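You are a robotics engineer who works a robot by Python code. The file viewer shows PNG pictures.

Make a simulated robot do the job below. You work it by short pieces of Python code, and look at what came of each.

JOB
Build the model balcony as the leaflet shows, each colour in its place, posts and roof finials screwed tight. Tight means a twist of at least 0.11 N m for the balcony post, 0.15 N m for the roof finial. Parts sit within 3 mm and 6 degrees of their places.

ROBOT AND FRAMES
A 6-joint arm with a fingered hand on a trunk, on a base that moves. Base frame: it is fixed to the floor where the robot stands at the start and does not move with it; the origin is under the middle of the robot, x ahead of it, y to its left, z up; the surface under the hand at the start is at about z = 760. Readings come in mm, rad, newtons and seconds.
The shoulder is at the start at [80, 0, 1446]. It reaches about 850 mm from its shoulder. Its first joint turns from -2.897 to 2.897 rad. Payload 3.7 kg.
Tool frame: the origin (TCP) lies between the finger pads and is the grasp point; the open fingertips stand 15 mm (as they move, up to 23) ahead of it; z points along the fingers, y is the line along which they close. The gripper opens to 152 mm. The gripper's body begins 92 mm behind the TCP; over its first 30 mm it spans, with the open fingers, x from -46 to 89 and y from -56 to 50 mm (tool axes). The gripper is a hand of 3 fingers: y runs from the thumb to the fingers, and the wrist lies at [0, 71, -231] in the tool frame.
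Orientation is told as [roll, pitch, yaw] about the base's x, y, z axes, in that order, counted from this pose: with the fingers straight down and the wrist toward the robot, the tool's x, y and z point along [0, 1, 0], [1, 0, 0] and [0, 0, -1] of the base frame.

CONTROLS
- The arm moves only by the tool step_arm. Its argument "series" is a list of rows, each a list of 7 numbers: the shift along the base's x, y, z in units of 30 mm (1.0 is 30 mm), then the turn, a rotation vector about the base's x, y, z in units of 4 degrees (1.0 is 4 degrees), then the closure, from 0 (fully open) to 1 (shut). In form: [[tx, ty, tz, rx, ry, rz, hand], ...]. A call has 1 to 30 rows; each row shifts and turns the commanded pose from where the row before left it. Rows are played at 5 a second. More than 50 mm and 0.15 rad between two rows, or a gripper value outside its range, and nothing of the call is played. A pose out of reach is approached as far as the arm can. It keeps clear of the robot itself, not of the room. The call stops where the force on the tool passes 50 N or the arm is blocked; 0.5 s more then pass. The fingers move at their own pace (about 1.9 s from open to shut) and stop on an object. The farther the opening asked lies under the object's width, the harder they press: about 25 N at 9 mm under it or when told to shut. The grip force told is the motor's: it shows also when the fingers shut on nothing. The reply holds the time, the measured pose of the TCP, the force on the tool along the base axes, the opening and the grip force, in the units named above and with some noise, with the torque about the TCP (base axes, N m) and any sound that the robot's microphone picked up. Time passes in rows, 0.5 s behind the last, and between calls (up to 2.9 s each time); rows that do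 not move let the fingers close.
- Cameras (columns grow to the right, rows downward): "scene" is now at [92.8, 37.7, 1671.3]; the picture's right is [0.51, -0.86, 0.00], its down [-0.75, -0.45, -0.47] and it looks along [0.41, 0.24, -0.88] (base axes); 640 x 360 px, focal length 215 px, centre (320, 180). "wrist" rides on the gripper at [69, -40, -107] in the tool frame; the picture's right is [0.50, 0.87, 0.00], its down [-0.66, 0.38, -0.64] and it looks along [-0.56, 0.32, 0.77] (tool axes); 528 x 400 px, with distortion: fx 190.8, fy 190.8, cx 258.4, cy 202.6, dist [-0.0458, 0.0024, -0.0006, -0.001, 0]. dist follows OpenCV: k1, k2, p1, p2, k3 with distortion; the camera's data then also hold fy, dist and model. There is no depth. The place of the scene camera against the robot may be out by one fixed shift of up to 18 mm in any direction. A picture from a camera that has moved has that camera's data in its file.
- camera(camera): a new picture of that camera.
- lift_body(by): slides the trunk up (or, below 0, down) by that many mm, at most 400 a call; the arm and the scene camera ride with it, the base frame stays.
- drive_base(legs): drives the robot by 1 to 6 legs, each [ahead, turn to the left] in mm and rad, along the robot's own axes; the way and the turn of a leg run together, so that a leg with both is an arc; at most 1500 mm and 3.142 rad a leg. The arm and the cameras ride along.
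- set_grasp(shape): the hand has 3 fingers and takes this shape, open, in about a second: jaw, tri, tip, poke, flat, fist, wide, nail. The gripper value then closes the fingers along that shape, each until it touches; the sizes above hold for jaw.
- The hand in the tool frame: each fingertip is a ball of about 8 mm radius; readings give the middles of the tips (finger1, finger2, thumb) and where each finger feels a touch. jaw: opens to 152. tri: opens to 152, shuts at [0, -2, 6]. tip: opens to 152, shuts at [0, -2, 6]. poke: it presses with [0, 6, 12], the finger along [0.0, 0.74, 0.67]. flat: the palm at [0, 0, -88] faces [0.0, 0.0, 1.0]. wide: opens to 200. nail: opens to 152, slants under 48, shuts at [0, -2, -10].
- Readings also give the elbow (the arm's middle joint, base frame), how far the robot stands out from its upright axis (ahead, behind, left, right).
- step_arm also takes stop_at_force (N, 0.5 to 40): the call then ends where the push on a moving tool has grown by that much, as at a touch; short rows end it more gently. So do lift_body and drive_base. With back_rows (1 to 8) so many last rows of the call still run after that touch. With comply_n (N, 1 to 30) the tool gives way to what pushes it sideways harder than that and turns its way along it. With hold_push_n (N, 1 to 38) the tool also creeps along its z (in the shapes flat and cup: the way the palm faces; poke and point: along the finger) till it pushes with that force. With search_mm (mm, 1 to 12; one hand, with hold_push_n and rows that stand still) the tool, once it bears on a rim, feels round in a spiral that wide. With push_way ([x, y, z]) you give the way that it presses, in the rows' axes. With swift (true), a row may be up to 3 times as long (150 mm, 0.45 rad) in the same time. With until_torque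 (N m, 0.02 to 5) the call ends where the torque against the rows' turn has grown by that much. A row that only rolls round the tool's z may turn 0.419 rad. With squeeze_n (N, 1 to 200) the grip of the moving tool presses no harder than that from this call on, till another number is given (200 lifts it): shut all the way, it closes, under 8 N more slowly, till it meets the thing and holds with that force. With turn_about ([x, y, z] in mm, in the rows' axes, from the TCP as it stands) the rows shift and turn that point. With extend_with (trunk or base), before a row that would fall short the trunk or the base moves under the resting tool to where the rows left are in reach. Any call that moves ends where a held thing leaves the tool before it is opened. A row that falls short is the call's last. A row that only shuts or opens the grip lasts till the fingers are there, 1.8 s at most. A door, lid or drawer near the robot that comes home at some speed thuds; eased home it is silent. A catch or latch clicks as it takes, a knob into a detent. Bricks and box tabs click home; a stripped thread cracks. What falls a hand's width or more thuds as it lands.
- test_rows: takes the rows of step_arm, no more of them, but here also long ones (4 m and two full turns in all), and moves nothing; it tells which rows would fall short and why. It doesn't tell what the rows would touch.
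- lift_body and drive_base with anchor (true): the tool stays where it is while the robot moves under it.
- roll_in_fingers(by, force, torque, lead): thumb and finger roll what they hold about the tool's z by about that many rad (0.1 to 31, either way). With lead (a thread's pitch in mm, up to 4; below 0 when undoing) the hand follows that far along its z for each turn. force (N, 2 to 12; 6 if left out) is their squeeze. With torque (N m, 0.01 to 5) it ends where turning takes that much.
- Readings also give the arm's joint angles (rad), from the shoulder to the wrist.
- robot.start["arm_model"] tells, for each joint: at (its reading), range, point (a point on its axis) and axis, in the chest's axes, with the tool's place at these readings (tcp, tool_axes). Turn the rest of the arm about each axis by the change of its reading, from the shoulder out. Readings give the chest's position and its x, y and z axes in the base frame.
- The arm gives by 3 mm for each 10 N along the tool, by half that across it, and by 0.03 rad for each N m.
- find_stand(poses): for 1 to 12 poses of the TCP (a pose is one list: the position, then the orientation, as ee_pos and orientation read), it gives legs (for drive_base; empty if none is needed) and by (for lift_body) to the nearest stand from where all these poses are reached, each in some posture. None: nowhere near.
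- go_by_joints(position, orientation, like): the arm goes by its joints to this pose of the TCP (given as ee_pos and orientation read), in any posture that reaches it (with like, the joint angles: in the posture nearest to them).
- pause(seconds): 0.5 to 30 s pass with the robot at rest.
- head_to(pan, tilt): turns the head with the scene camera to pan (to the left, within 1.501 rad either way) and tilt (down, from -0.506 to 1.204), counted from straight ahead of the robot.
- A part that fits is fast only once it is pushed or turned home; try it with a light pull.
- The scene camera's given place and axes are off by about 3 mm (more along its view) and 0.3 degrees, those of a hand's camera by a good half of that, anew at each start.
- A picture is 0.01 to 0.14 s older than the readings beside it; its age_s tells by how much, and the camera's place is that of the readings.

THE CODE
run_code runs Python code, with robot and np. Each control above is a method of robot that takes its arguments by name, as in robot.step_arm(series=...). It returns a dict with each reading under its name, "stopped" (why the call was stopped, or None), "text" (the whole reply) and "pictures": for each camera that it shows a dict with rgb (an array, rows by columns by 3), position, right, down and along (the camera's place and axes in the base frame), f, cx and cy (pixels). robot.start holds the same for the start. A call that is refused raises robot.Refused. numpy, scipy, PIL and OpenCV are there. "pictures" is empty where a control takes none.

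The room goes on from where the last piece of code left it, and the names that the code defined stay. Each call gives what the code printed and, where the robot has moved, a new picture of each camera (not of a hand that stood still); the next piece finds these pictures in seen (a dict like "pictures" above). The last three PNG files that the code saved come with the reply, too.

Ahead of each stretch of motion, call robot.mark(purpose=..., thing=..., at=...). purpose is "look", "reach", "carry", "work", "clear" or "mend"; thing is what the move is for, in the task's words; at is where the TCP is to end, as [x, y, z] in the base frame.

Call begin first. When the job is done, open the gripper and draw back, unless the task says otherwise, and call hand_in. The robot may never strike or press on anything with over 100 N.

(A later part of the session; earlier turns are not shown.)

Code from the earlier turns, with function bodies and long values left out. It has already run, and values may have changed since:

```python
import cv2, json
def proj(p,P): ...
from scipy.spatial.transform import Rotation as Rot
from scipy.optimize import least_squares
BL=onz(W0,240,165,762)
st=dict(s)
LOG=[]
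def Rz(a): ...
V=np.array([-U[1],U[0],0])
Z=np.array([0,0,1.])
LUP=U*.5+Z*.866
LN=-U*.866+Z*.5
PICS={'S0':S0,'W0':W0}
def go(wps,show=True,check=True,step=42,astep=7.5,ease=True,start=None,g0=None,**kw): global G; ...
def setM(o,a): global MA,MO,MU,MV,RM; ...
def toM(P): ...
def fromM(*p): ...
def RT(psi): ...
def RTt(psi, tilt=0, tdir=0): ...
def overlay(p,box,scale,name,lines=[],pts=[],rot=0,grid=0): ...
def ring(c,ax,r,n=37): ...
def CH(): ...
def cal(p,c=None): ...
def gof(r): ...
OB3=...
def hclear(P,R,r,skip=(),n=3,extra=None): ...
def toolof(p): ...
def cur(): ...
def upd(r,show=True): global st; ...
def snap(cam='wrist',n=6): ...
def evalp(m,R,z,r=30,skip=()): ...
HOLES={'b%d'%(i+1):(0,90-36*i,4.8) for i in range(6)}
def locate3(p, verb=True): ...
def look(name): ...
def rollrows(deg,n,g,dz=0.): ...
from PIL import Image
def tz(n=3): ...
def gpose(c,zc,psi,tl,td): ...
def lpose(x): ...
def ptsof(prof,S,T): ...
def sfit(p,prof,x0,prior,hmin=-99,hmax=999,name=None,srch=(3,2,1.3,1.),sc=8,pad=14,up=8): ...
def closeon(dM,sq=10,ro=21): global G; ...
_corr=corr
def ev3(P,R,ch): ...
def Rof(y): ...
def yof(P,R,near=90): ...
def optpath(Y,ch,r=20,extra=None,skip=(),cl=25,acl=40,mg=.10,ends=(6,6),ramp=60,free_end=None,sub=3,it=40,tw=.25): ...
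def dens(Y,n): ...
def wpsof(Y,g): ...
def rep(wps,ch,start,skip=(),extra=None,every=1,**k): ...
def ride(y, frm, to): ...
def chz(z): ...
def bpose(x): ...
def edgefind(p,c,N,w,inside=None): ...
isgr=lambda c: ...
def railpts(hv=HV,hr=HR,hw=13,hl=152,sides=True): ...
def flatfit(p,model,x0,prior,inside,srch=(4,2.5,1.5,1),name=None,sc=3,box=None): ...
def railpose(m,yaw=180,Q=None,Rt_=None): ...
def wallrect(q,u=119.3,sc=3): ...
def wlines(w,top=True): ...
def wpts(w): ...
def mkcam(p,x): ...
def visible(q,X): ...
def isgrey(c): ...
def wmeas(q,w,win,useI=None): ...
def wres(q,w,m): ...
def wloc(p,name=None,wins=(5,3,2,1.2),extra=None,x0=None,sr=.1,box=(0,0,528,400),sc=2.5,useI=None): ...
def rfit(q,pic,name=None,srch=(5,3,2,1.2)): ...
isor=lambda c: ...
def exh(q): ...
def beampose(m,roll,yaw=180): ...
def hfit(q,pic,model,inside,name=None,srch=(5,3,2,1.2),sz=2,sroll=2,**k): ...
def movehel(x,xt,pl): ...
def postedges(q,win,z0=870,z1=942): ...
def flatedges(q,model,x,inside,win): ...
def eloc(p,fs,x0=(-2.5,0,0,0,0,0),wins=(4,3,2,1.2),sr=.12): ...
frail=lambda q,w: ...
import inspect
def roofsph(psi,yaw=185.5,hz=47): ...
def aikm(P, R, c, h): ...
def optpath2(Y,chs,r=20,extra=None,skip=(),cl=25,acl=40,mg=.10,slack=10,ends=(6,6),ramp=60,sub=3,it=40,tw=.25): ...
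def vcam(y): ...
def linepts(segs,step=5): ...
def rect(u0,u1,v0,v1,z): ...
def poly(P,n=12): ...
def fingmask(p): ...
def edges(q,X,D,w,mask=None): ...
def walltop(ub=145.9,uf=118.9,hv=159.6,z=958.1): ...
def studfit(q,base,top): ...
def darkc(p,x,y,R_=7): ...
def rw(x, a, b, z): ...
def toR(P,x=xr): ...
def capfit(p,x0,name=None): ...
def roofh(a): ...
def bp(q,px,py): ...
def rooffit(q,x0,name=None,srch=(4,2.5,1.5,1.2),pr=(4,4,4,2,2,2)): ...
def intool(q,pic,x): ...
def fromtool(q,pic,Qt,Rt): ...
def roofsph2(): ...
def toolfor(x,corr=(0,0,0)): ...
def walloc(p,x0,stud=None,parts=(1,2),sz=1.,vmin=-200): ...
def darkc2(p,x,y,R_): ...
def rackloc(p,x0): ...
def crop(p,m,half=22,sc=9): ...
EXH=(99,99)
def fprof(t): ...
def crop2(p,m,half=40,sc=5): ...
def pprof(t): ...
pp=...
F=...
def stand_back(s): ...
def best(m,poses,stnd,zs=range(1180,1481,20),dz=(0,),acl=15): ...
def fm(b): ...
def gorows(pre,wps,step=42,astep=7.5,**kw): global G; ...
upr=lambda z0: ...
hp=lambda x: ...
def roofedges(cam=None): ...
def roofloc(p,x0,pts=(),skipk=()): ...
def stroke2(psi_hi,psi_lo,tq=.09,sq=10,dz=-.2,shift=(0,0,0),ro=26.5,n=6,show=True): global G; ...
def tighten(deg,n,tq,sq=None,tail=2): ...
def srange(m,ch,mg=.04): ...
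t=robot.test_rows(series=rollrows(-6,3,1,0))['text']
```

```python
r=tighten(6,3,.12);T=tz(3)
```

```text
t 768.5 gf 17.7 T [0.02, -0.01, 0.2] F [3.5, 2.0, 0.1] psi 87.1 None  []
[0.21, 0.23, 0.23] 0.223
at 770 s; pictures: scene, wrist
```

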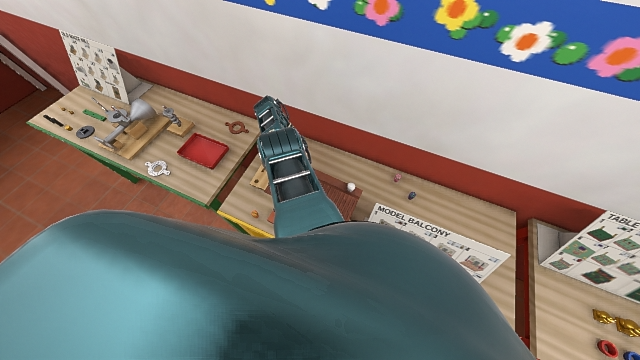

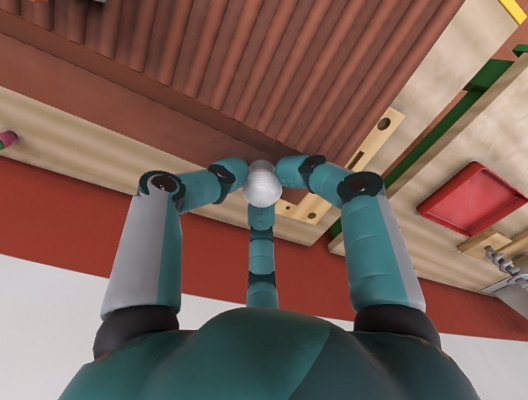

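```python
OB3['finL']=('c',(132.2,120),14,967,1001);OB3.pop('wsL',None)
def pprof(t): return np.array([[0,0],[0,t[0]],[t[1]-t[7],t[0]],[t[1],t[2]],[t[3],t[2]],[t[3]+.1,t[2]-1.5],[t[3]+3,t[4]],[t[5]-7,t[4]-1],[t[5]-3.5,t[6]],[t[5],t[6]-3],[t[5],0]])
t=np.array([10.4,16.6,13,32,12,47,11,2.]);t0=t.copy()
for w in (3,2,1.5,1.3):
    C=[_corr(p,pprof(t),np.r_[f_,759,0,0],w) for p,f_ in zip(pp,F)]
    def f(z):
        t=z[:8];return np.concatenate([((proj(p,fromM(*f_,759)+ptsof(pprof(t),S,T)@RM.T)-tg)*N).sum(1)/.6 for p,f_,(S,T,tg,N,c,ok) in zip(pp,z[8:].reshape(-1,2),C)]+[(t-t0)/2])
    o=least_squares(f,np.r_[t,F.ravel()],loss='soft_l1',f_scale=.7);t=o.x[:8];F=o.x[8:].reshape(-1,2)
print(np.round(t,1),np.median(np.abs(o.fun)));PP_=pprof(t)
x=sfit(pp[4],PP_,np.r_[F[4],759,0,0],upr(759),name='a.png',sc=7)
overlay(pp[4],(415,245,485,310),12,'b.png',[ring(fromM(x[0],x[1],759+h),Z,13) for h in(30,32,34)],grid=5)
for ps in range(130,221,10):
    P,R=gpose((-83.3,220.4),785.5,ps,20,ps-120);print(ps,[ev3(P,R,chz(z)) for z in(1400,1440,1478)],hclear(P,R,28,skip=('orange','table'),n=2))
print([ (v,[ev3(*gpose((-53,v),z,120,15,0),CH()) for z in(798,825)]) for v in(-85,0,85)])
```

```text
[10.4 16.7 13.  32.9 12.9 45.6 12.1  5. ] 0.3124865934036766
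foot [-82.5 220.1 759. ] lean [0.2 0.1] n 154 / 164 rms px 0.32 sd [0.26, 0.41, 0.32, 0.28, 0.28] prior [-0.1, 0.6, 0.2]
130 ['   OUT   ', '   OUT   ', '   OUT   '] [(25, 'base', 'f2_2'), (43, 'railP', 'f2_1')]
140 ['-0.01/e84/l370', '   OUT   ', '   OUT   '] [(28, 'base', 'f2_2'), (37, 'railP', 'f2_1')]
150 ['0.31/e83/l336', '   OUT   ', '   OUT   '] [(32, 'base', 'f2_2'), (34, 'railP', 'f2_1')]
160 ['0.49/e84/l314', '0.09/e86/l355', '   OUT   '] [(35, 'railP', 'f2_1'), (37, 'base', 'f2_2')]
170 ['0.62/e87/l296', '0.32/e88/l328', '   OUT   '] [(31, 'base', 'f0_2'), (38, 'railP', 'f2_1')]
180 ['0.72/e89/l283', '0.46/e91/l310', '-0.03/e96/l355'] [(23, 'base', 'f0_1'), (38, 'railP', 'cam')]
190 ['0.80/e92/l272', '0.55/e95/l297', '0.19/e100/l329'] [(14, 'base', 'f0_1'), (21, 'postL', 'cam')]
200 ['0.85/e95/l265', '0.61/e99/l287', '0.29/e105/l314'] [(3, 'postL', 'cam'), (7, 'base', 'f0_1')]
210 ['0.87/e99/l259', '0.65/e103/l280', '0.34/e111/l304'] [(-11, 'postL', 'cam'), (1, 'base', 'f0_1')]
220 ['0.66/e104/l254', '0.65/e109/l274', '0.35/e118/l296'] [(-10, 'postL', 'cam'), (1, 'base', 'f0_1')]
[(-85, ['0.41/e68/l250', '0.34/e64/l258']), (0, ['0.33/e95/l287', '0.24/e91/l290']), (85, ['0.30/e111/l318', '0.26/e107/l310'])]
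at 770 s; pictures: a.png, b.png
```

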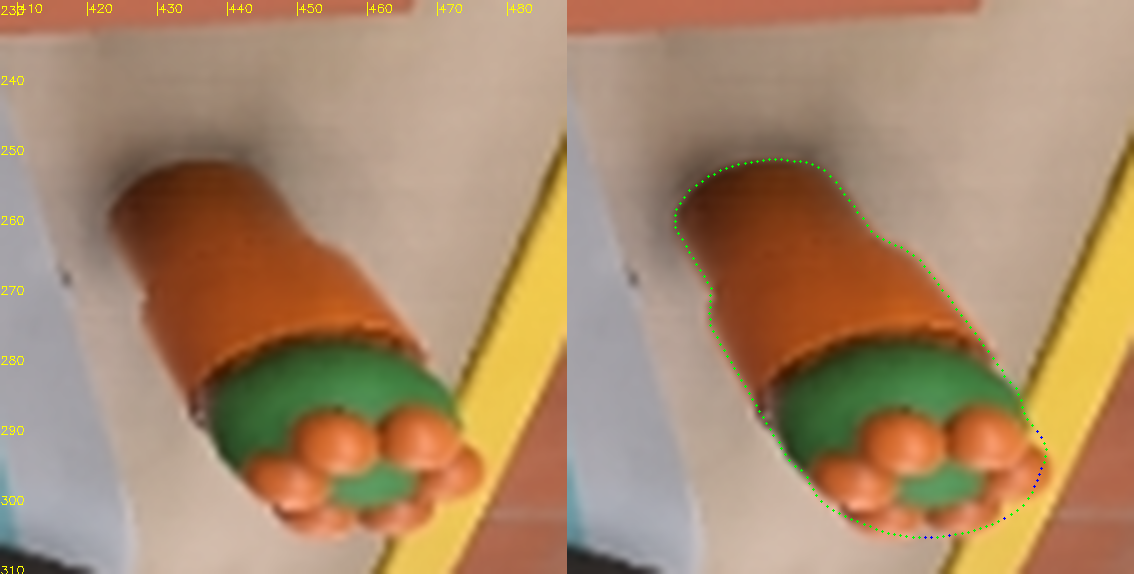

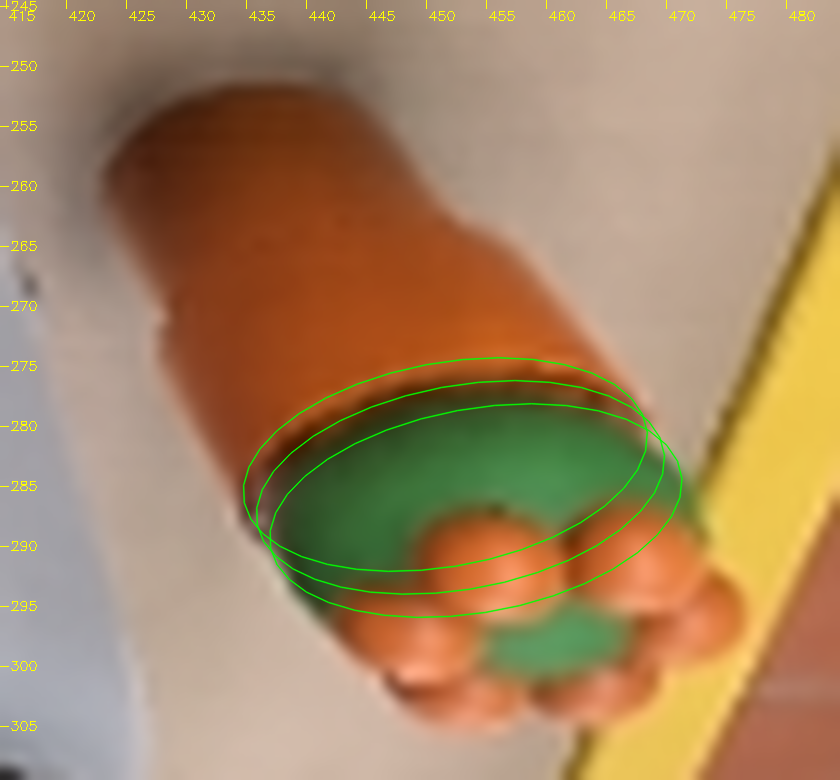

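```python
Ph,Rh=gpose((-82,220.5),784.5+48,175,20,55);yh=yof(Ph,Rh,near=175);print(np.round(yh,1),ev3(Ph,Rh,CH()))
Y=[[133,122,1024,100,0,0],[90,175,1025,130,2,3],[10,225,980,160,6,9],[-60,228,900,172,10,14],yh]
Yo=optpath2(dens(Y,8),CH(),r=29,cl=25,acl=35,mg=.08,slack=8,ends=(8,18),it=30,tw=.3)
print(np.round(Yo).astype(int))
rep(wpsof(Yo,gof(29)),CH(),cur(),every=1,g0=gof(27))
```

```text
[-83.2 218.8 838.1 175.   11.5  16.4] 0.48/e90/l330
cost 7.4 in 15 s, 29 it
[[ 133  122 1024  100    0    0]
 [ 167  161 1027  122    1    3]
 [ 137  187 1024  134    2    4]
 [  83  207 1011  143    3    5]
 [  26  222  987  152    5    6]
 [ -25  229  949  160    7    8]
 [ -66  228  899  167   10   11]
 [ -83  219  838  175   11   16]]
0 [133, 121, 1006, 91, 0, 0] lim 0.06 dq 0.00 e268 (200, 'finL') [(4, 'finL', 'f2_2'), (11, 'roofP3', 'f0_2')]
1 [133, 122, 1023, 99, 0, 0] lim 0.00 dq 0.20 e258 (216, 'finL') [(12, 'finL', 'f2_2'), (27, 'roofP3', 'f0_2')]
2 [139, 128, 1026, 106, 0, 1] lim 0.06 dq 0.12 e255 (217, 'chimP') [(13, 'finL', 'f2_2'), (30, 'roofP3', 'f0_2')]
3 [154, 144, 1027, 113, 1, 2] lim 0.20 dq 0.14 e261 (224, 'finL') [(16, 'finL', 'f0_2'), (37, 'roofP3', 'f0_2')]
4 [166, 160, 1027, 121, 1, 3] lim 0.07 dq 0.14 e267 (227, 'finL') [(24, 'finL', 'f0_2'), (44, 'roofP', 'f0_2')]
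5 [158, 174, 1026, 128, 2, 3] lim 0.18 dq 0.10 e254 (228, 'finL') [(32, 'finL', 'f0_2'), (38, 'roofP3', 'f0_2')]
6 [132, 189, 1023, 135, 2, 4] lim 0.35 dq 0.19 e230 (224, 'chimP') [(28, 'roofP3', 'f0_2'), (33, 'finL', 'f2_2')]
7 [94, 203, 1014, 142, 3, 4] lim 0.34 dq 0.16 e201 (217, 'chimP') [(27, 'roofP3', 'f2_2'), (30, 'roofP2', 'f2_2')]
8 [56, 215, 1001, 147, 4, 5] lim 0.35 dq 0.10 e174 (218, 'roofP2') [(27, 'roofP3', 'f2_2'), (31, 'roofP2', 'f2_2')]
9 [19, 223, 983, 153, 5, 6] lim 0.38 dq 0.08 e149 (206, 'roofP') [(28, 'roofP', 'f0_2'), (30, 'roofP2', 'f2_2')]
10 [-15, 228, 959, 158, 7, 7] lim 0.44 dq 0.08 e128 (193, 'roofP') [(29, 'roofP2', 'f2_1'), (32, 'roofP', 'f2_1')]
11 [-45, 230, 930, 163, 8, 9] lim 0.53 dq 0.09 e110 (181, 'roofP') [(28, 'roofP', 'f2_1'), (29, 'roofP2', 'f2_1')]
12 [-67, 228, 896, 168, 10, 11] lim 0.64 dq 0.12 e98 (167, 'roofP') [(25, 'roofP', 'f2_0'), (42, 'beamP', 'f2_0')]
13 [-80, 222, 857, 173, 11, 15] lim 0.56 dq 0.16 e91 (153, 'roofP') [(28, 'orange', 'f0_2'), (28, 'roofP', 'cam')]
14 [-83, 219, 838, 175, 11, 16] lim 0.48 dq 0.08 e90 (147, 'roofP') [(12, 'orange', 'f0_2'), (33, 'roofP', 'cam')]
at 770 s; pictures: none, as the robot has not moved
```

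```python
Ph,Rh=gpose((-82,220.5),784.5+52,175,20,55);yh=yof(Ph,Rh,near=175)
Yo=np.array([[133,121,1008,104,0,0],[131,123,1028,124,0,0],[90,172,1028,141,1,2],[26,222,990,152,5,6],[-27,231,949,160,7,8],[-68,229,899,167,10,11],yh])
rep(wpsof(Yo,gof(29)),CH(),cur(),every=1,g0=gof(27))
```

```text
0 [133, 121, 996, 91, 0, 0] lim -0.02 dq 0.00 e272 (190, 'finL') [(2, 'roofP3', 'f0_2'), (4, 'finL', 'f2_2')]
1 [133, 121, 1003, 99, 0, 0] lim 0.08 dq 0.20 e260 (197, 'finL') [(5, 'finL', 'f2_2'), (7, 'roofP3', 'f0_2')]
2 [133, 121, 1010, 106, 0, 0] lim 0.08 dq 0.16 e252 (204, 'finL') [(6, 'finL', 'f2_2'), (14, 'roofP3', 'f0_2')]
3 [133, 121, 1020, 114, 0, 0] lim 0.09 dq 0.16 e244 (203, 'chimP') [(10, 'finL', 'f2_2'), (23, 'roofP3', 'f0_2')]
4 [132, 122, 1027, 121, 0, 0] lim 0.11 dq 0.14 e236 (201, 'chimP') [(15, 'finL', 'f2_2'), (31, 'roofP3', 'f0_2')]
5 [126, 129, 1028, 128, 0, 0] lim 0.16 dq 0.11 e227 (199, 'chimP') [(13, 'finL', 'f2_2'), (31, 'roofP3', 'f0_2')]
6 [107, 154, 1028, 136, 1, 1] lim 0.20 dq 0.06 e212 (204, 'chimP') [(12, 'finL', 'f2_2'), (31, 'roofP3', 'f0_2')]
7 [83, 179, 1027, 143, 2, 3] lim 0.23 dq 0.07 e194 (210, 'chimP') [(30, 'finL', 'f2_2'), (30, 'roofP3', 'f2_2')]
8 [53, 205, 1010, 148, 4, 4] lim 0.30 dq 0.09 e172 (217, 'chimP') [(24, 'roofP3', 'f2_2'), (28, 'roofP2', 'f0_2')]
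9 [21, 224, 987, 153, 5, 6] lim 0.38 dq 0.08 e150 (209, 'roofP') [(30, 'roofP', 'f0_2'), (33, 'roofP2', 'f2_2')]
10 [-12, 230, 962, 158, 6, 7] lim 0.44 dq 0.08 e129 (196, 'roofP') [(32, 'roofP2', 'f2_1'), (33, 'roofP', 'f0_1')]
11 [-43, 232, 933, 162, 8, 9] lim 0.52 dq 0.08 e111 (183, 'roofP') [(30, 'roofP', 'f2_1'), (30, 'roofP2', 'f2_1')]
12 [-68, 229, 900, 167, 10, 11] lim 0.62 dq 0.10 e97 (171, 'roofP') [(26, 'roofP', 'f2_0'), (42, 'beamP', 'f2_0')]
13 [-80, 223, 861, 172, 11, 15] lim 0.58 dq 0.17 e91 (155, 'roofP') [(28, 'roofP', 'cam'), (32, 'orange', 'f0_2')]
14 [-83, 219, 842, 175, 11, 16] lim 0.51 dq 0.09 e89 (149, 'roofP') [(15, 'orange', 'f0_2'), (32, 'roofP', 'cam')]
at 770 s; pictures: none, as the robot has not moved
```

```python
robot.mark(purpose='clear',thing='roof finial',at=fromM(131,123,1028).tolist())
g=gof(26.5)
r=upd(robot.step_arm(series=[[0,0,0,0,0,0,g]],squeeze_n=10));G=g
robot.mark(purpose='reach',thing='orange flower pot',at=gpose((-82,220.5),784.5,175,20,55)[0].tolist())
P,R=cur()
r=gorows([(P+[0,0,6],Rz(4)@R,gof(27))],wpsof(Yo,gof(29)))
po1=snap();PICS['po1']=po1
x=sfit(cal(po1),PP_,np.r_[-82,220.5,759,0,0],upr(759.5),name='b.png',sc=7,srch=(6,4,3,2,1.3),hmax=40)
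```

```text
t 771.6 M [132.2 121.  993.3] F [ 0.  -1.4 -0.1] T [0.01, -0.01, 0.01] w 37.5 gf 0.0 stop: None
    mean force: [1.06, 0.78, -0.41] | fingertips: [[22.8, 13.2, 6.1], [-22.0, 12.3, 5.5], [-0.3, -25.6, 5.5]]
t 775.7 M [-82.8 217.4 844.2] F [ 0.3 -0.4  0.4] T [0.02, -0.04, 0.01] w 43.2 gf 0.0 stop: None
    fingertips: [[24.5, 14.4, 5.9], [-24.2, 14.5, 5.2], [0.0, -28.7, 6.6]]
foot [-80.5 219.7 759.8] lean [0.1 0. ] n 89 / 135 rms px 0.41 sd [0.14, 0.35, 0.61, 0.28, 0.28] prior [0.5, 0.4, 0.1]
at 776 s; pictures: scene, wrist, b.png
```

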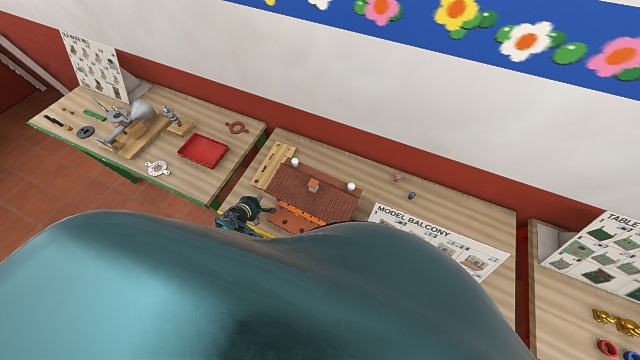

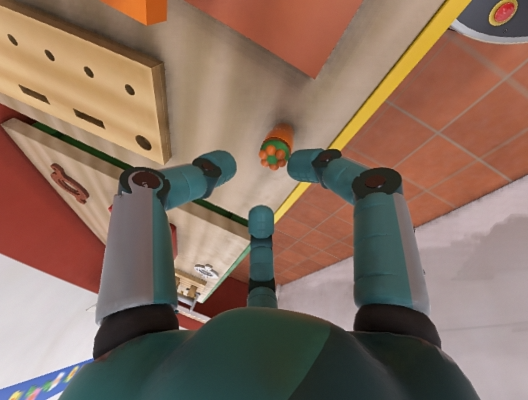

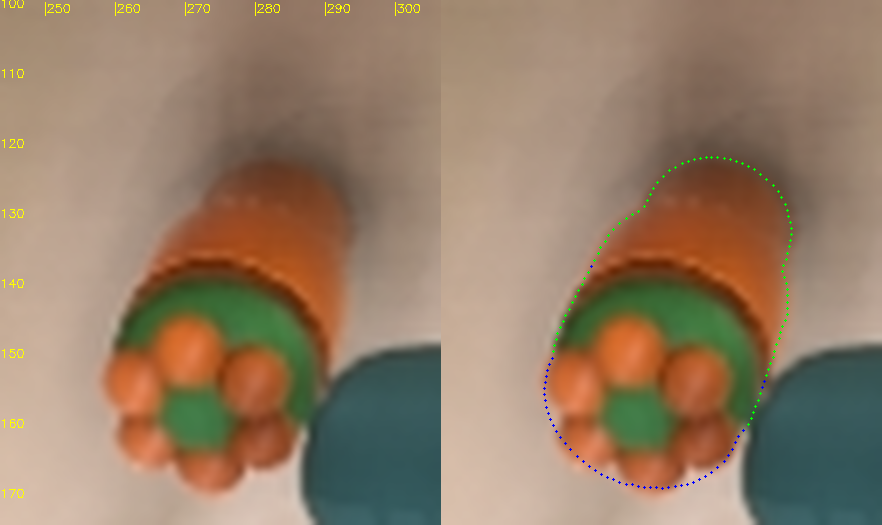

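```python
def tipc():
    P,R=cur();return toM(P+R@[0,0,6])
print(ev3(cur()[0]-[0,0,54],cur()[1],chz(CH()[0][2]-54)))
r=upd(robot.lift_body(by=-53.5))
po2=snap(n=4);PICS['po2']=po2;x=sfit(cal(po2),PP_,np.r_[-80.5,219.7,759.5,0,0],upr(759.6),name='a.png',sc=6,srch=(4,3,2,1.3),hmax=40);d=x[:2]-tipc()[:2];print(d,tipc())
if np.linalg.norm(d)<3.5:
    r=closeon([*d,np.clip(x[2]+25.5-tipc()[2],-1.5,1.5)],sq=9,ro=27)
    po3=snap(n=4);PICS['po3']=po3;xo=sfit(cal(po3),PP_,x,lambda x:[(x[2]-760)/1,x[3]/.08,x[4]/.08],name='b.png',sc=6,srch=(4,3,2,1.3),hmax=40)
```

```text
0.55/e89/l302
t 776.9 M [-83.  218.7 791.1] F [-0.2  0.2  0.1] T [0.01, -0.03, -0.02] w 43.2 gf 0.1 stop: None
    fingertips: [[24.5, 14.4, 5.9], [-24.2, 14.5, 5.2], [0.0, -28.7, 6.6]]
foot [-81.  220.9 759.5] lean [-0.1  0. ] n 123 / 178 rms px 0.37 sd [0.11, 0.31, 0.38, 0.23, 0.28] prior [-0.2, -0.3, 0.1]
[0.8 0.5] [-81.9 220.4 785.5]
t 778.5 M [-82.9 218.8 789.6] F [-0.5 -0.  -0.3] T [0.01, 0.02, 0.03] w 25.1 gf 8.5 stop: None
    fingertips: [[17.0, 10.5, 6.3], [-17.1, 9.5, 5.8], [-0.4, -18.4, 4.1]] | touch: [[12.9, 7.3, 7.1], [-12.1, 6.8, 5.1], [-0.7, -12.9, 5.7]]
foot [-80.3 217.1 762.3] lean [-3.3  8.3] n 113 / 192 rms px 0.47 sd [0.15, 0.74, 0.63, 0.38, 1.87] prior [2.3, -0.7, 1.8]
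at 779 s; pictures: scene, wrist, a.png, b.png
```

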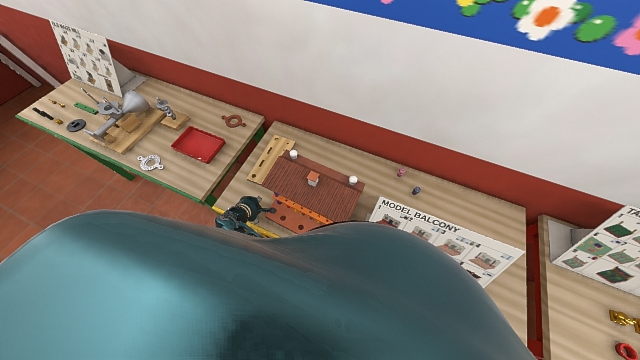

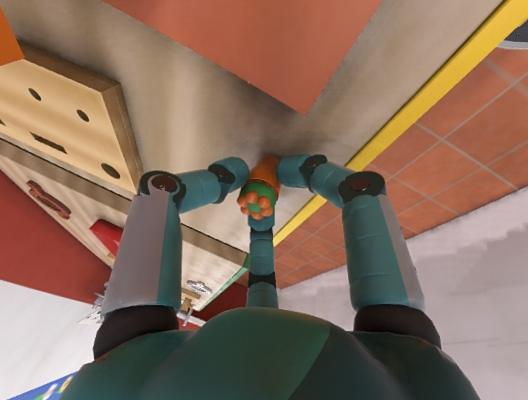

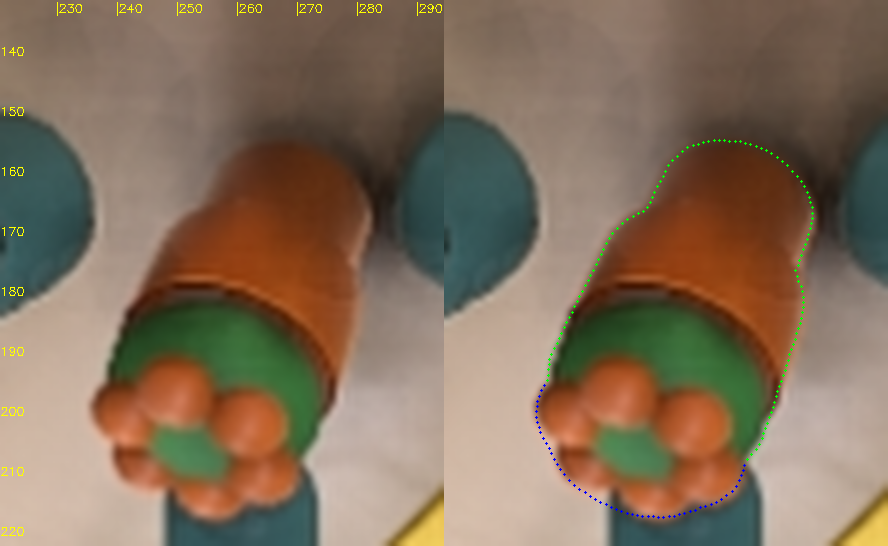

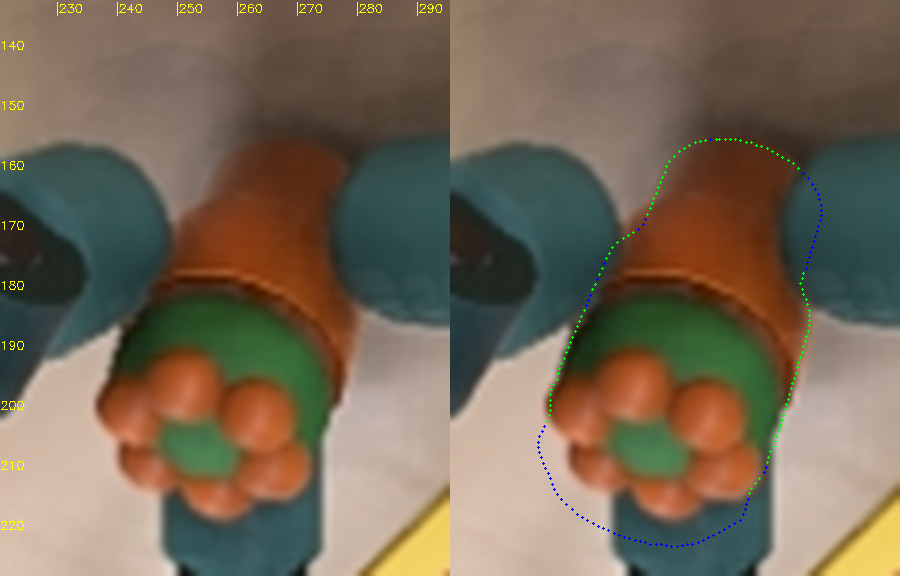

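```python
def greenness(p):
    a=p['rgb'].astype(np.float32)+8;R_,G_,B_=a[...,0],a[...,1],a[...,2]
    return np.clip((G_-np.maximum(R_,B_))/G_*4.5,0,1).astype(np.float32)
def potref(pic,x):
    q=cal(pic);B,Rr=lpose(x);P,R=toolof(pic);c=proj(q,B+38*Rr[:,2])[0]
    return dict(g=greenness(pic),c=c,q25=R.T@(B+25*Rr[:,2]-P),ax=R.T@Rr[:,2])
def toppx(pic,ref,h=27):
    c=ref['c'];x0,y0=int(c[0])-h,int(c[1])-h;T=cv2.GaussianBlur(ref['g'][y0:y0+2*h,x0:x0+2*h],(0,0),.8);I=cv2.GaussianBlur(greenness(pic),(0,0),.8)
    m=cv2.matchTemplate(I[y0-14:y0+2*h+14,x0-14:x0+2*h+14],T,cv2.TM_CCOEFF_NORMED);j,i=np.unravel_index(m.argmax(),m.shape)
    W=np.array([[1,0,x0+i-14],[0,1,y0+j-14]],np.float32);cc,W=cv2.findTransformECC(T,I,W,cv2.MOTION_EUCLIDEAN,(3,100,1e-6),None,1)
    return W@np.r_[c-[x0,y0],1],cc,np.degrees(np.arctan2(W[1,0],W[0,0]))
def truetool(q,pic):
    P,R=toolof(pic);c0=cal(pic);Rc=np.array([q['right'],q['down'],q['along']]).T@np.linalg.inv(np.array([c0['right'],c0['down'],c0['along']]).T)
    return q['position']+Rc@(P-c0['position']),Rc@R
def potfit(q,pic,ref,name=None,sd=.8):
    P,R=truetool(q,pic);px,cc,an=toppx(pic,ref);ax=R@ref.get('axn',ref['ax']);a=ax@RM;B=P+R@ref['q25']-25*ax
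    x0=np.r_[toM(B),np.arctan2(a[0],a[2]),np.arctan2(a[1],a[2])]
    def pr(x):
        B,Rr=lpose(x);return np.r_[(R.T@(B+25*Rr[:,2]-P)-ref['q25'])/sd,(proj(q,B+38*Rr[:,2])[0]-px)/.1]
    x=least_squares(lambda x:np.r_[pr(x),(x[3:]-x0[3:])/.2],x0,x_scale=[1,1,1,.02,.02]).x
    x=sfit(q,PP_,x,pr,hmax=30,name=name,sc=6,srch=(3,2,1.5,1.2));B,Rr=lpose(x);ax=R.T@Rr[:,2];ref['axn']=ax
    print('  top shift',np.round(px-ref['c'],1),'cc %.2f turn %.1f'%(cc,an),'tilt in hand %.1f'%np.degrees(np.arccos(-ax[2])),'dir %.0f'%np.degrees(np.arctan2(ax[1],ax[0])),'q25',R.T@(B+25*Rr[:,2]-P));return x
refO=potref(po2,x);print(refO['c'],refO['q25'])
potfit(cal(po2),po2,refO);potfit(cal(po3),po3,refO)
robot.mark(purpose='carry',thing='orange flower pot',at=gpose((-53,-85),799,120,15,0)[0].tolist())
r=upd(robot.lift_body(by=53.5))
po4=snap(n=4);PICS['po4']=po4;xo=potfit(cal(po4),po4,refO,'a.png')
```

```text
[254.7 200.7] [-0.2 -0.6  7.3]
foot [-81.  220.9 759.5] lean [-0.1  0.1] n 98 / 179 rms px 0.36 sd [0.12, 0.3, 0.41, 0.26, 0.53] prior [0.0, -0.1, -0.1, -0.5, -0.0]
  top shift [0. 0.] cc 1.00 turn 0.0 tilt in hand 20.0 dir -151 q25 [-0.2 -0.6  7.2]
foot [-80.8 222.4 757.3] lean [-2.  -2.3] n 75 / 176 rms px 0.47 sd [0.19, 0.48, 0.64, 0.62, 0.65] prior [-0.1, 1.1, 0.7, 4.0, 0.3]
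  top shift [ 1.5 -0.1] cc 0.97 turn 0.8 tilt in hand 17.0 dir -151 q25 [-0.3  0.3  7.8]
t 779.7 M [-83.3 218.1 842.5] F [-0.3 -0.4  0.6] T [-0.02, -0.0, -0.02] w 25.1 gf 9.2 stop: None
    fingertips: [[17.0, 10.5, 6.3], [-17.1, 9.5, 5.8], [-0.4, -18.4, 4.1]] | touch: [[12.9, 8.1, 7.5], [-12.0, 6.6, 5.6], [-1.9, -12.5, 4.2]]
foot [-81.1 221.6 810.5] lean [-2.6 -3.5] n 73 / 177 rms px 0.43 sd [0.18, 0.42, 0.55, 0.54, 0.58] prior [0.5, 1.3, 0.2, 13.8, 0.2]
  top shift [ 1.4 -0.3] cc 0.86 turn -2.0 tilt in hand 15.6 dir -151 q25 [0.2 0.5 7.5]
at 780 s; pictures: scene, wrist, a.png
```

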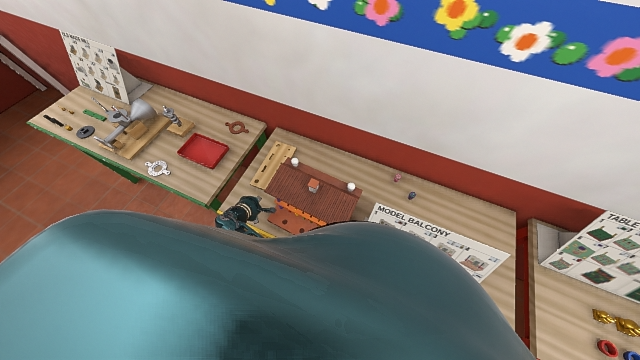

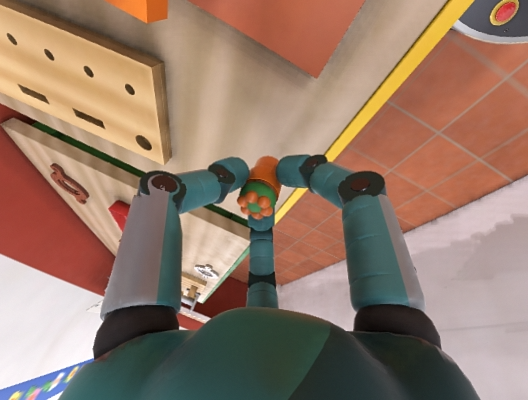

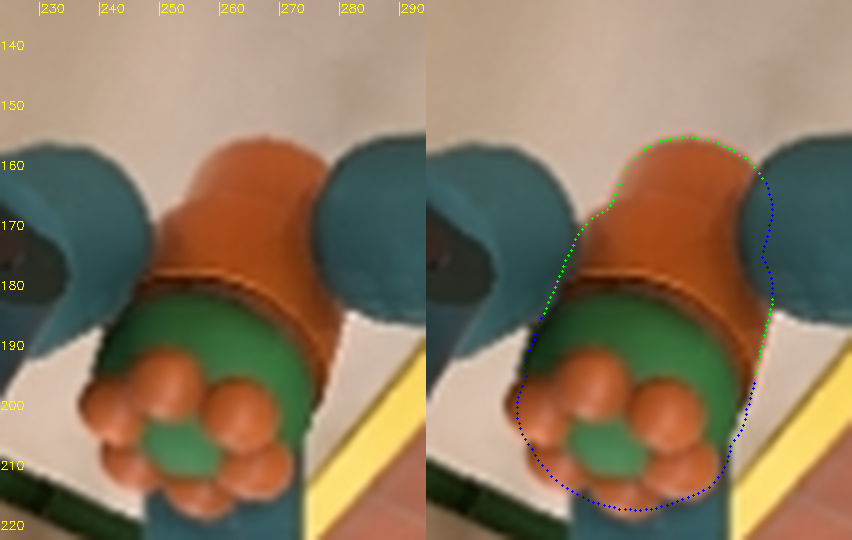

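```python
def potfit(q,pic,ref,name=None,sd=.8,exh=(19,60)):
    global EXH
    P,R=truetool(q,pic);px,cc,an=toppx(pic,ref);ax=R@ref.get('axn',ref['ax']);a=ax@RM;B=P+R@ref['q25']-25*ax
    x0=np.r_[toM(B),np.arctan2(a[0],a[2]),np.arctan2(a[1],a[2])]
    def pr(x):
        B,Rr=lpose(x);return np.r_[(R.T@(B+25*Rr[:,2]-P)-ref['q25'])/sd,np.tile((proj(q,B+38*Rr[:,2])[0]-px)/.6,12)]
    x=least_squares(lambda x:np.r_[pr(x),(x[3:]-x0[3:])/.2],x0,x_scale=[1,1,1,.02,.02]).x
    EXH=exh
    import io,contextlib
    with contextlib.redirect_stdout(io.StringIO()) as so: x=sfit(q,PP_,x,pr,hmax=30,name=name,sc=6,srch=(3,2,1.5,1.2))
    EXH=(99,99);print(so.getvalue().split('prior')[0],np.round(pr(x)[:5],1));B,Rr=lpose(x);ax=R.T@Rr[:,2];ref['axn']=ax;ref['foot']=R.T@(B-P)
    print('  top shift',np.round(px-ref['c'],1),'cc %.2f turn %.1f'%(cc,an),'tilt in hand %.1f'%np.degrees(np.arccos(-ax[2])),'dir %.0f'%np.degrees(np.arctan2(ax[1],ax[0])),'q25',R.T@(B+25*Rr[:,2]-P));return x
refO.pop('axn');potfit(cal(po2),po2,refO);potfit(cal(po3),po3,refO);xo=potfit(cal(po4),po4,refO,'a.png')
def potpose(ref,foot,psi=120,lean=(0,0)):
    # tool pose that stands the pot upright with its foot at foot (M)
    R=RTt(psi,16,0);A=R@ref['axn'];At=RM@np.r_[np.radians(lean),1];At/=np.linalg.norm(At);c=np.cross(A,At);R=Rot.from_rotvec(c/np.linalg.norm(c)*np.arcsin(np.linalg.norm(c))).as_matrix()@R
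    return fromM(foot)-R@ref['foot'],R
def potsph(ref): return np.array([[*(ref['foot']+h*ref['axn']),r_] for h,r_ in((9,10.4),(24,13),(36,12))])
print(HOLES);OB3.pop('orange',None)
for zf in (773.5,790,803):
    P,R=potpose(refO,(-53,-85,zf));print(np.round(yof(P,R,120),1),ev3(P,R,CH()),hclear(P,R,20,n=3))
Pe,Re=potpose(refO,(-54,-85,803));ye=yof(Pe,Re,120);y0=yof(*cur(),near=175)
Yp=np.array([[-95,150,848,160,13,12],[-95,20,848,135,15,4],[-75,-65,842,122,16,0],ye])
rep(wpsof(Yp,1),CH(),cur(),extra=potsph(refO),g0=1)
```

```text
foot [-81.  220.8 759.6] lean [0.  0.1] n 73 / 178 rms px 0.39 sd [0.14, 0.36, 0.5, 0.31, 0.64]  [ 0.  -0.1 -0.1 -0.2 -0. ]
  top shift [0. 0.] cc 1.00 turn 0.0 tilt in hand 20.1 dir -151 q25 [-0.2 -0.7  7.2]
foot [-80.6 222.2 757.9] lean [-1.8 -2.7] n 51 / 176 rms px 0.36 sd [0.15, 0.4, 0.53, 0.33, 0.62]  [ 0.1  0.6 -0.  -0.  -0. ]
  top shift [ 1.5 -0.1] cc 0.97 turn 0.8 tilt in hand 16.8 dir -150 q25 [-0.1 -0.1  7.3]
foot [-80.9 222.  810.4] lean [-1.8 -2.9] n 52 / 176 rms px 0.41 sd [0.15, 0.53, 0.71, 0.34, 0.72]  [-0.2  0.6  0.6 -0.1 -0. ]
  top shift [ 1.4 -0.3] cc 0.86 turn -2.0 tilt in hand 16.5 dir -150 q25 [-0.4 -0.1  7.8]
{'b1': (0, 90, 4.8), 'b2': (0, 54, 4.8), 'b3': (0, 18, 4.8), 'b4': (0, -18, 4.8), 'b5': (0, -54, 4.8), 'b6': (0, -90, 4.8), 'potL': (-53, 85, 11.5), 'potM': (-53, 0, 11.5), 'potR': (-53, -85, 11.5)}
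[-55.6 -85.1 805.8 120.   16.5  -0. ] 0.40/e67/l254 [(0, 'base', 'f0_2'), (16, 'railP', 'f1_1'), (20, 'postRb', 'f2_1')]
[-55.6 -85.1 822.3 120.   16.5  -0. ] 0.36/e64/l259 [(17, 'base', 'f0_2'), (17, 'railP', 'f1_1'), (21, 'roofP', 'body')]
[-55.6 -85.1 835.3 120.   16.5  -0. ] 0.32/e62/l263 [(18, 'railP', 'f1_1'), (18, 'roofP', 'body'), (23, 'postR', 'f2_1')]
0 [-87, 202, 844, 171, 12, 15] lim 0.60 dq 0.00 e87 (155, 'roofP') [(33, 'roofP', 'f2_0'), (44, 'beamP', 'f2_0')]
1 [-92, 171, 847, 164, 13, 13] lim 0.66 dq 0.13 e85 (163, 'roofP') [(32, 'base', 'held'), (37, 'postL', 'f2_1')]
2 [-96, 139, 848, 158, 13, 11] lim 0.54 dq 0.12 e83 (168, 'roofP') [(31, 'base', 'held'), (45, 'roofP', 'f2_0')]
3 [-98, 105, 848, 151, 14, 9] lim 0.43 dq 0.11 e82 (169, 'roofP') [(32, 'base', 'held'), (50, 'roofP', 'f2_0')]
4 [-98, 69, 848, 144, 15, 7] lim 0.34 dq 0.09 e82 (168, 'roofP') [(32, 'base', 'held'), (53, 'roofP', 'f2_0')]
5 [-96, 34, 848, 138, 15, 5] lim 0.27 dq 0.07 e81 (163, 'roofP') [(31, 'base', 'held'), (52, 'roofP', 'body')]
6 [-92, -3, 847, 132, 15, 3] lim 0.22 dq 0.07 e79 (156, 'roofP') [(30, 'base', 'held'), (49, 'roofP', 'body')]
7 [-85, -42, 845, 126, 16, 1] lim 0.21 dq 0.07 e74 (144, 'roofP') [(26, 'base', 'held'), (43, 'roofP', 'body')]
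8 [-69, -73, 840, 121, 16, 0] lim 0.26 dq 0.12 e66 (124, 'roofP') [(21, 'base', 'held'), (28, 'roofP', 'body')]
9 [-57, -85, 835, 120, 17, 0] lim 0.32 dq 0.08 e62 (111, 'roofP') [(16, 'base', 'held'), (19, 'roofP', 'body')]
at 780 s; pictures: a.png
```

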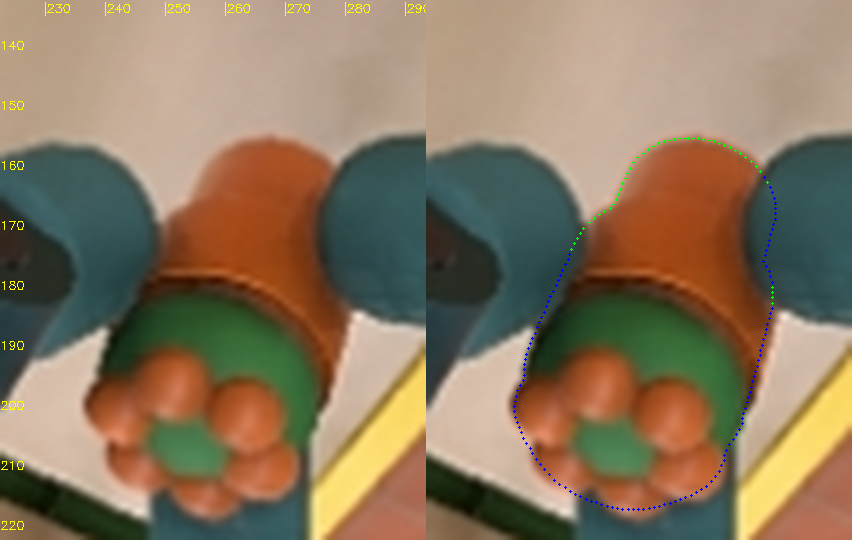

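```python
def leafpic(p,a0=0,a1=409,b0=0,b1=301,sc=3):
    A,B=np.meshgrid(np.arange(a0,a1,1/sc),np.arange(b1,b0,-1/sc));X=BL-A.reshape(-1,1)*V+B.reshape(-1,1)*LUP;uv=proj(p,X).astype(np.float32).reshape(*A.shape,2)
    return cv2.remap(p['rgb'],uv[...,0],uv[...,1],cv2.INTER_CUBIC)
c=[]
for k,p in PICS.items():
    Cn=BL-250*V+60*LUP;d=Cn-p['position'];uv=proj(p,Cn)[0];H,W=p['rgb'].shape[:2]
    if d@p['along']>.6*np.linalg.norm(d) and 0<uv[0]<W and 0<uv[1]<H and abs(d@LN)>0 and toM(p['position'])[0]<-60:c.append((round(np.linalg.norm(d)**2/abs(d@LN)/p['f'],2),k))
c.sort();print(c[:6])
Image.fromarray(leafpic(PICS[c[0][1]])).save('a.png');Image.fromarray(leafpic(PICS[c[1][1]])).save('b.png')
```

```text
[(np.float64(1.65), 'W2'), (np.float64(1.82), 'W1'), (np.float64(7.36), 'S2'), (np.float64(7.37), 'S0'), (np.float64(7.37), 'S1'), (np.float64(7.37), 'S3')]
at 780 s; pictures: a.png, b.png
```

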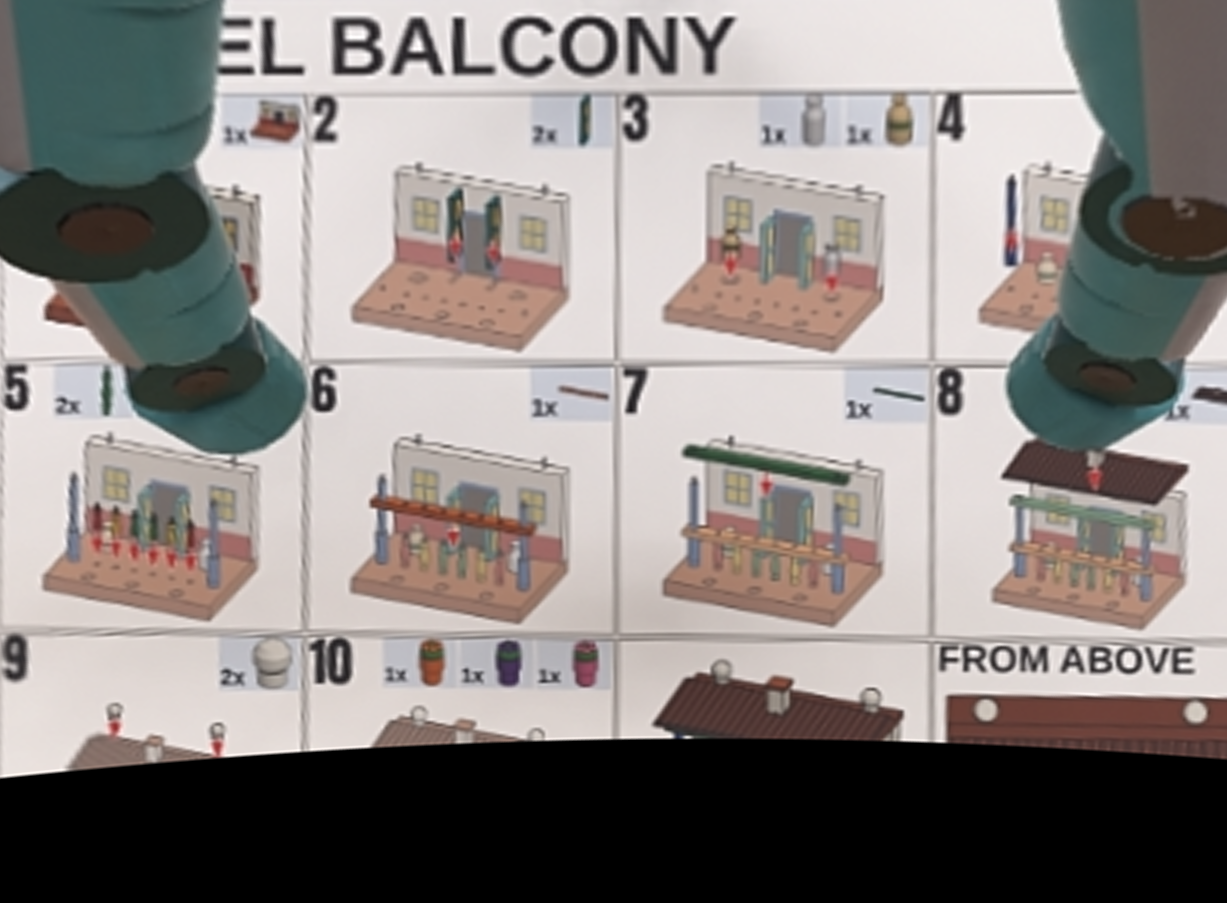

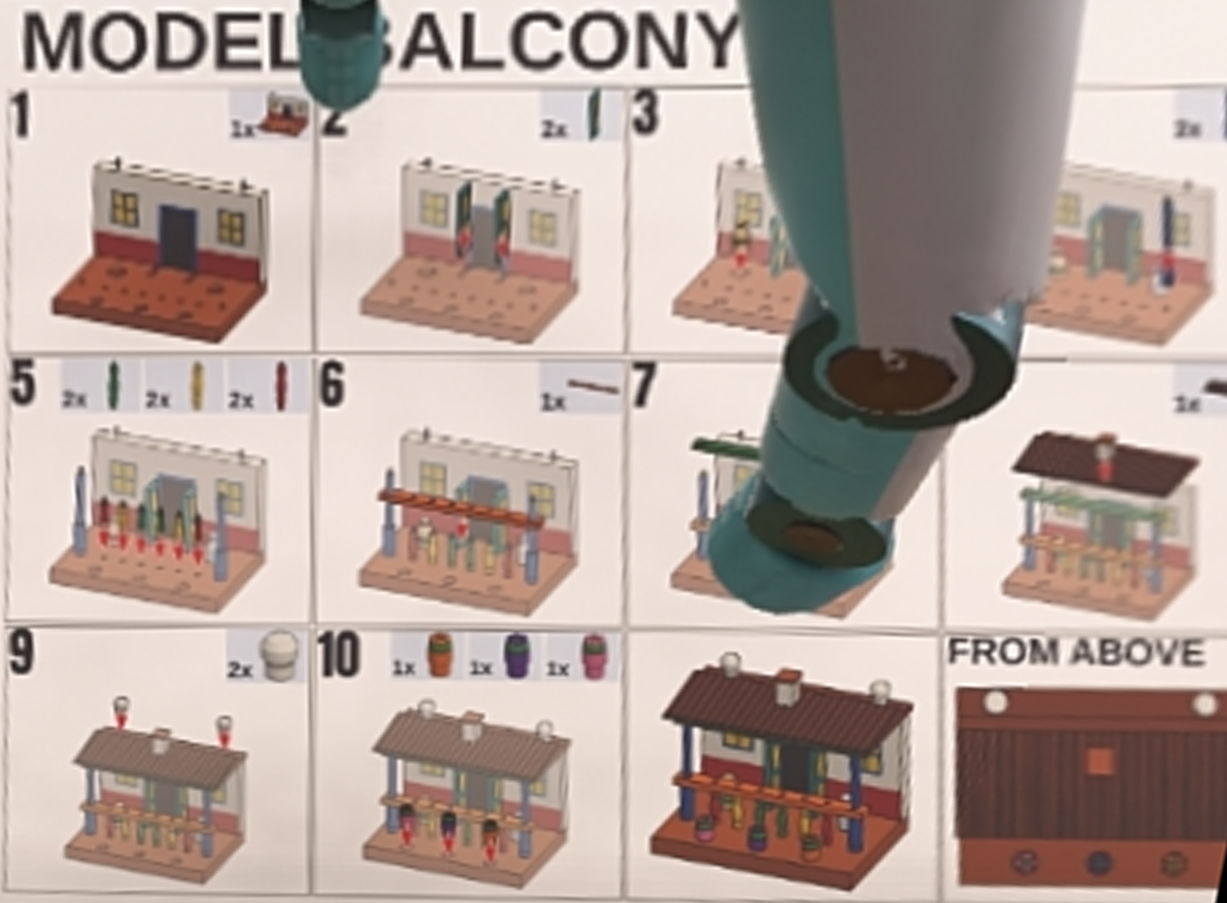

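```python
r=go(wpsof(Yp,1))
po5=snap();PICS['po5']=po5
q=mkcam(po5,np.array([-1,0,0,0,0,0.]));HL_=[ring(fromM(-53,v,785.5),Z,11.5) for v in(85,0,-85)]+[ring(fromM(0,v,785.5),Z,6.2) for v in(90,54,18,-18,-54,-90)]+[poly(rect(-80,146,-159.6,159.6,785.5),40)[:0]]
overlay(q,(0,0,528,400),2.2,'a.png',HL_[:-1],grid=40);overlay(q,(230,115,310,225),8,'b.png',HL_[:-1],grid=5)
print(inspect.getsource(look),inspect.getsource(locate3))
```

```text
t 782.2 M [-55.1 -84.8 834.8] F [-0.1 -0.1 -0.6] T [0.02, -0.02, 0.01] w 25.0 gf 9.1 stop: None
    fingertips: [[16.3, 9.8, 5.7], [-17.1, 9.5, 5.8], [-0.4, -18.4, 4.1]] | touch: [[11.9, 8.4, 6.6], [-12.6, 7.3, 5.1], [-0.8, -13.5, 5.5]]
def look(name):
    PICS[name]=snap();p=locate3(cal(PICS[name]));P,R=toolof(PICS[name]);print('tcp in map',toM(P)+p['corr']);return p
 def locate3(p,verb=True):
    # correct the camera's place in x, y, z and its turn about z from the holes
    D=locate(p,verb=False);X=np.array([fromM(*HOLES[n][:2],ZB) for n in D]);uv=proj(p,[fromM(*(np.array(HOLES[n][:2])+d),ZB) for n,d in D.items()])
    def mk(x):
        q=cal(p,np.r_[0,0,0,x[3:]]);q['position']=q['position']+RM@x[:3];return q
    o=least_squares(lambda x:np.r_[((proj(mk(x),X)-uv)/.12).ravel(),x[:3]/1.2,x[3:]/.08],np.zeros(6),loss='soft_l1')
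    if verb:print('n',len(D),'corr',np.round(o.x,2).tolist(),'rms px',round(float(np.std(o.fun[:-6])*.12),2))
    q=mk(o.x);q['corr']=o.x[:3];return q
at 782 s; pictures: scene, wrist, a.png, b.png
```

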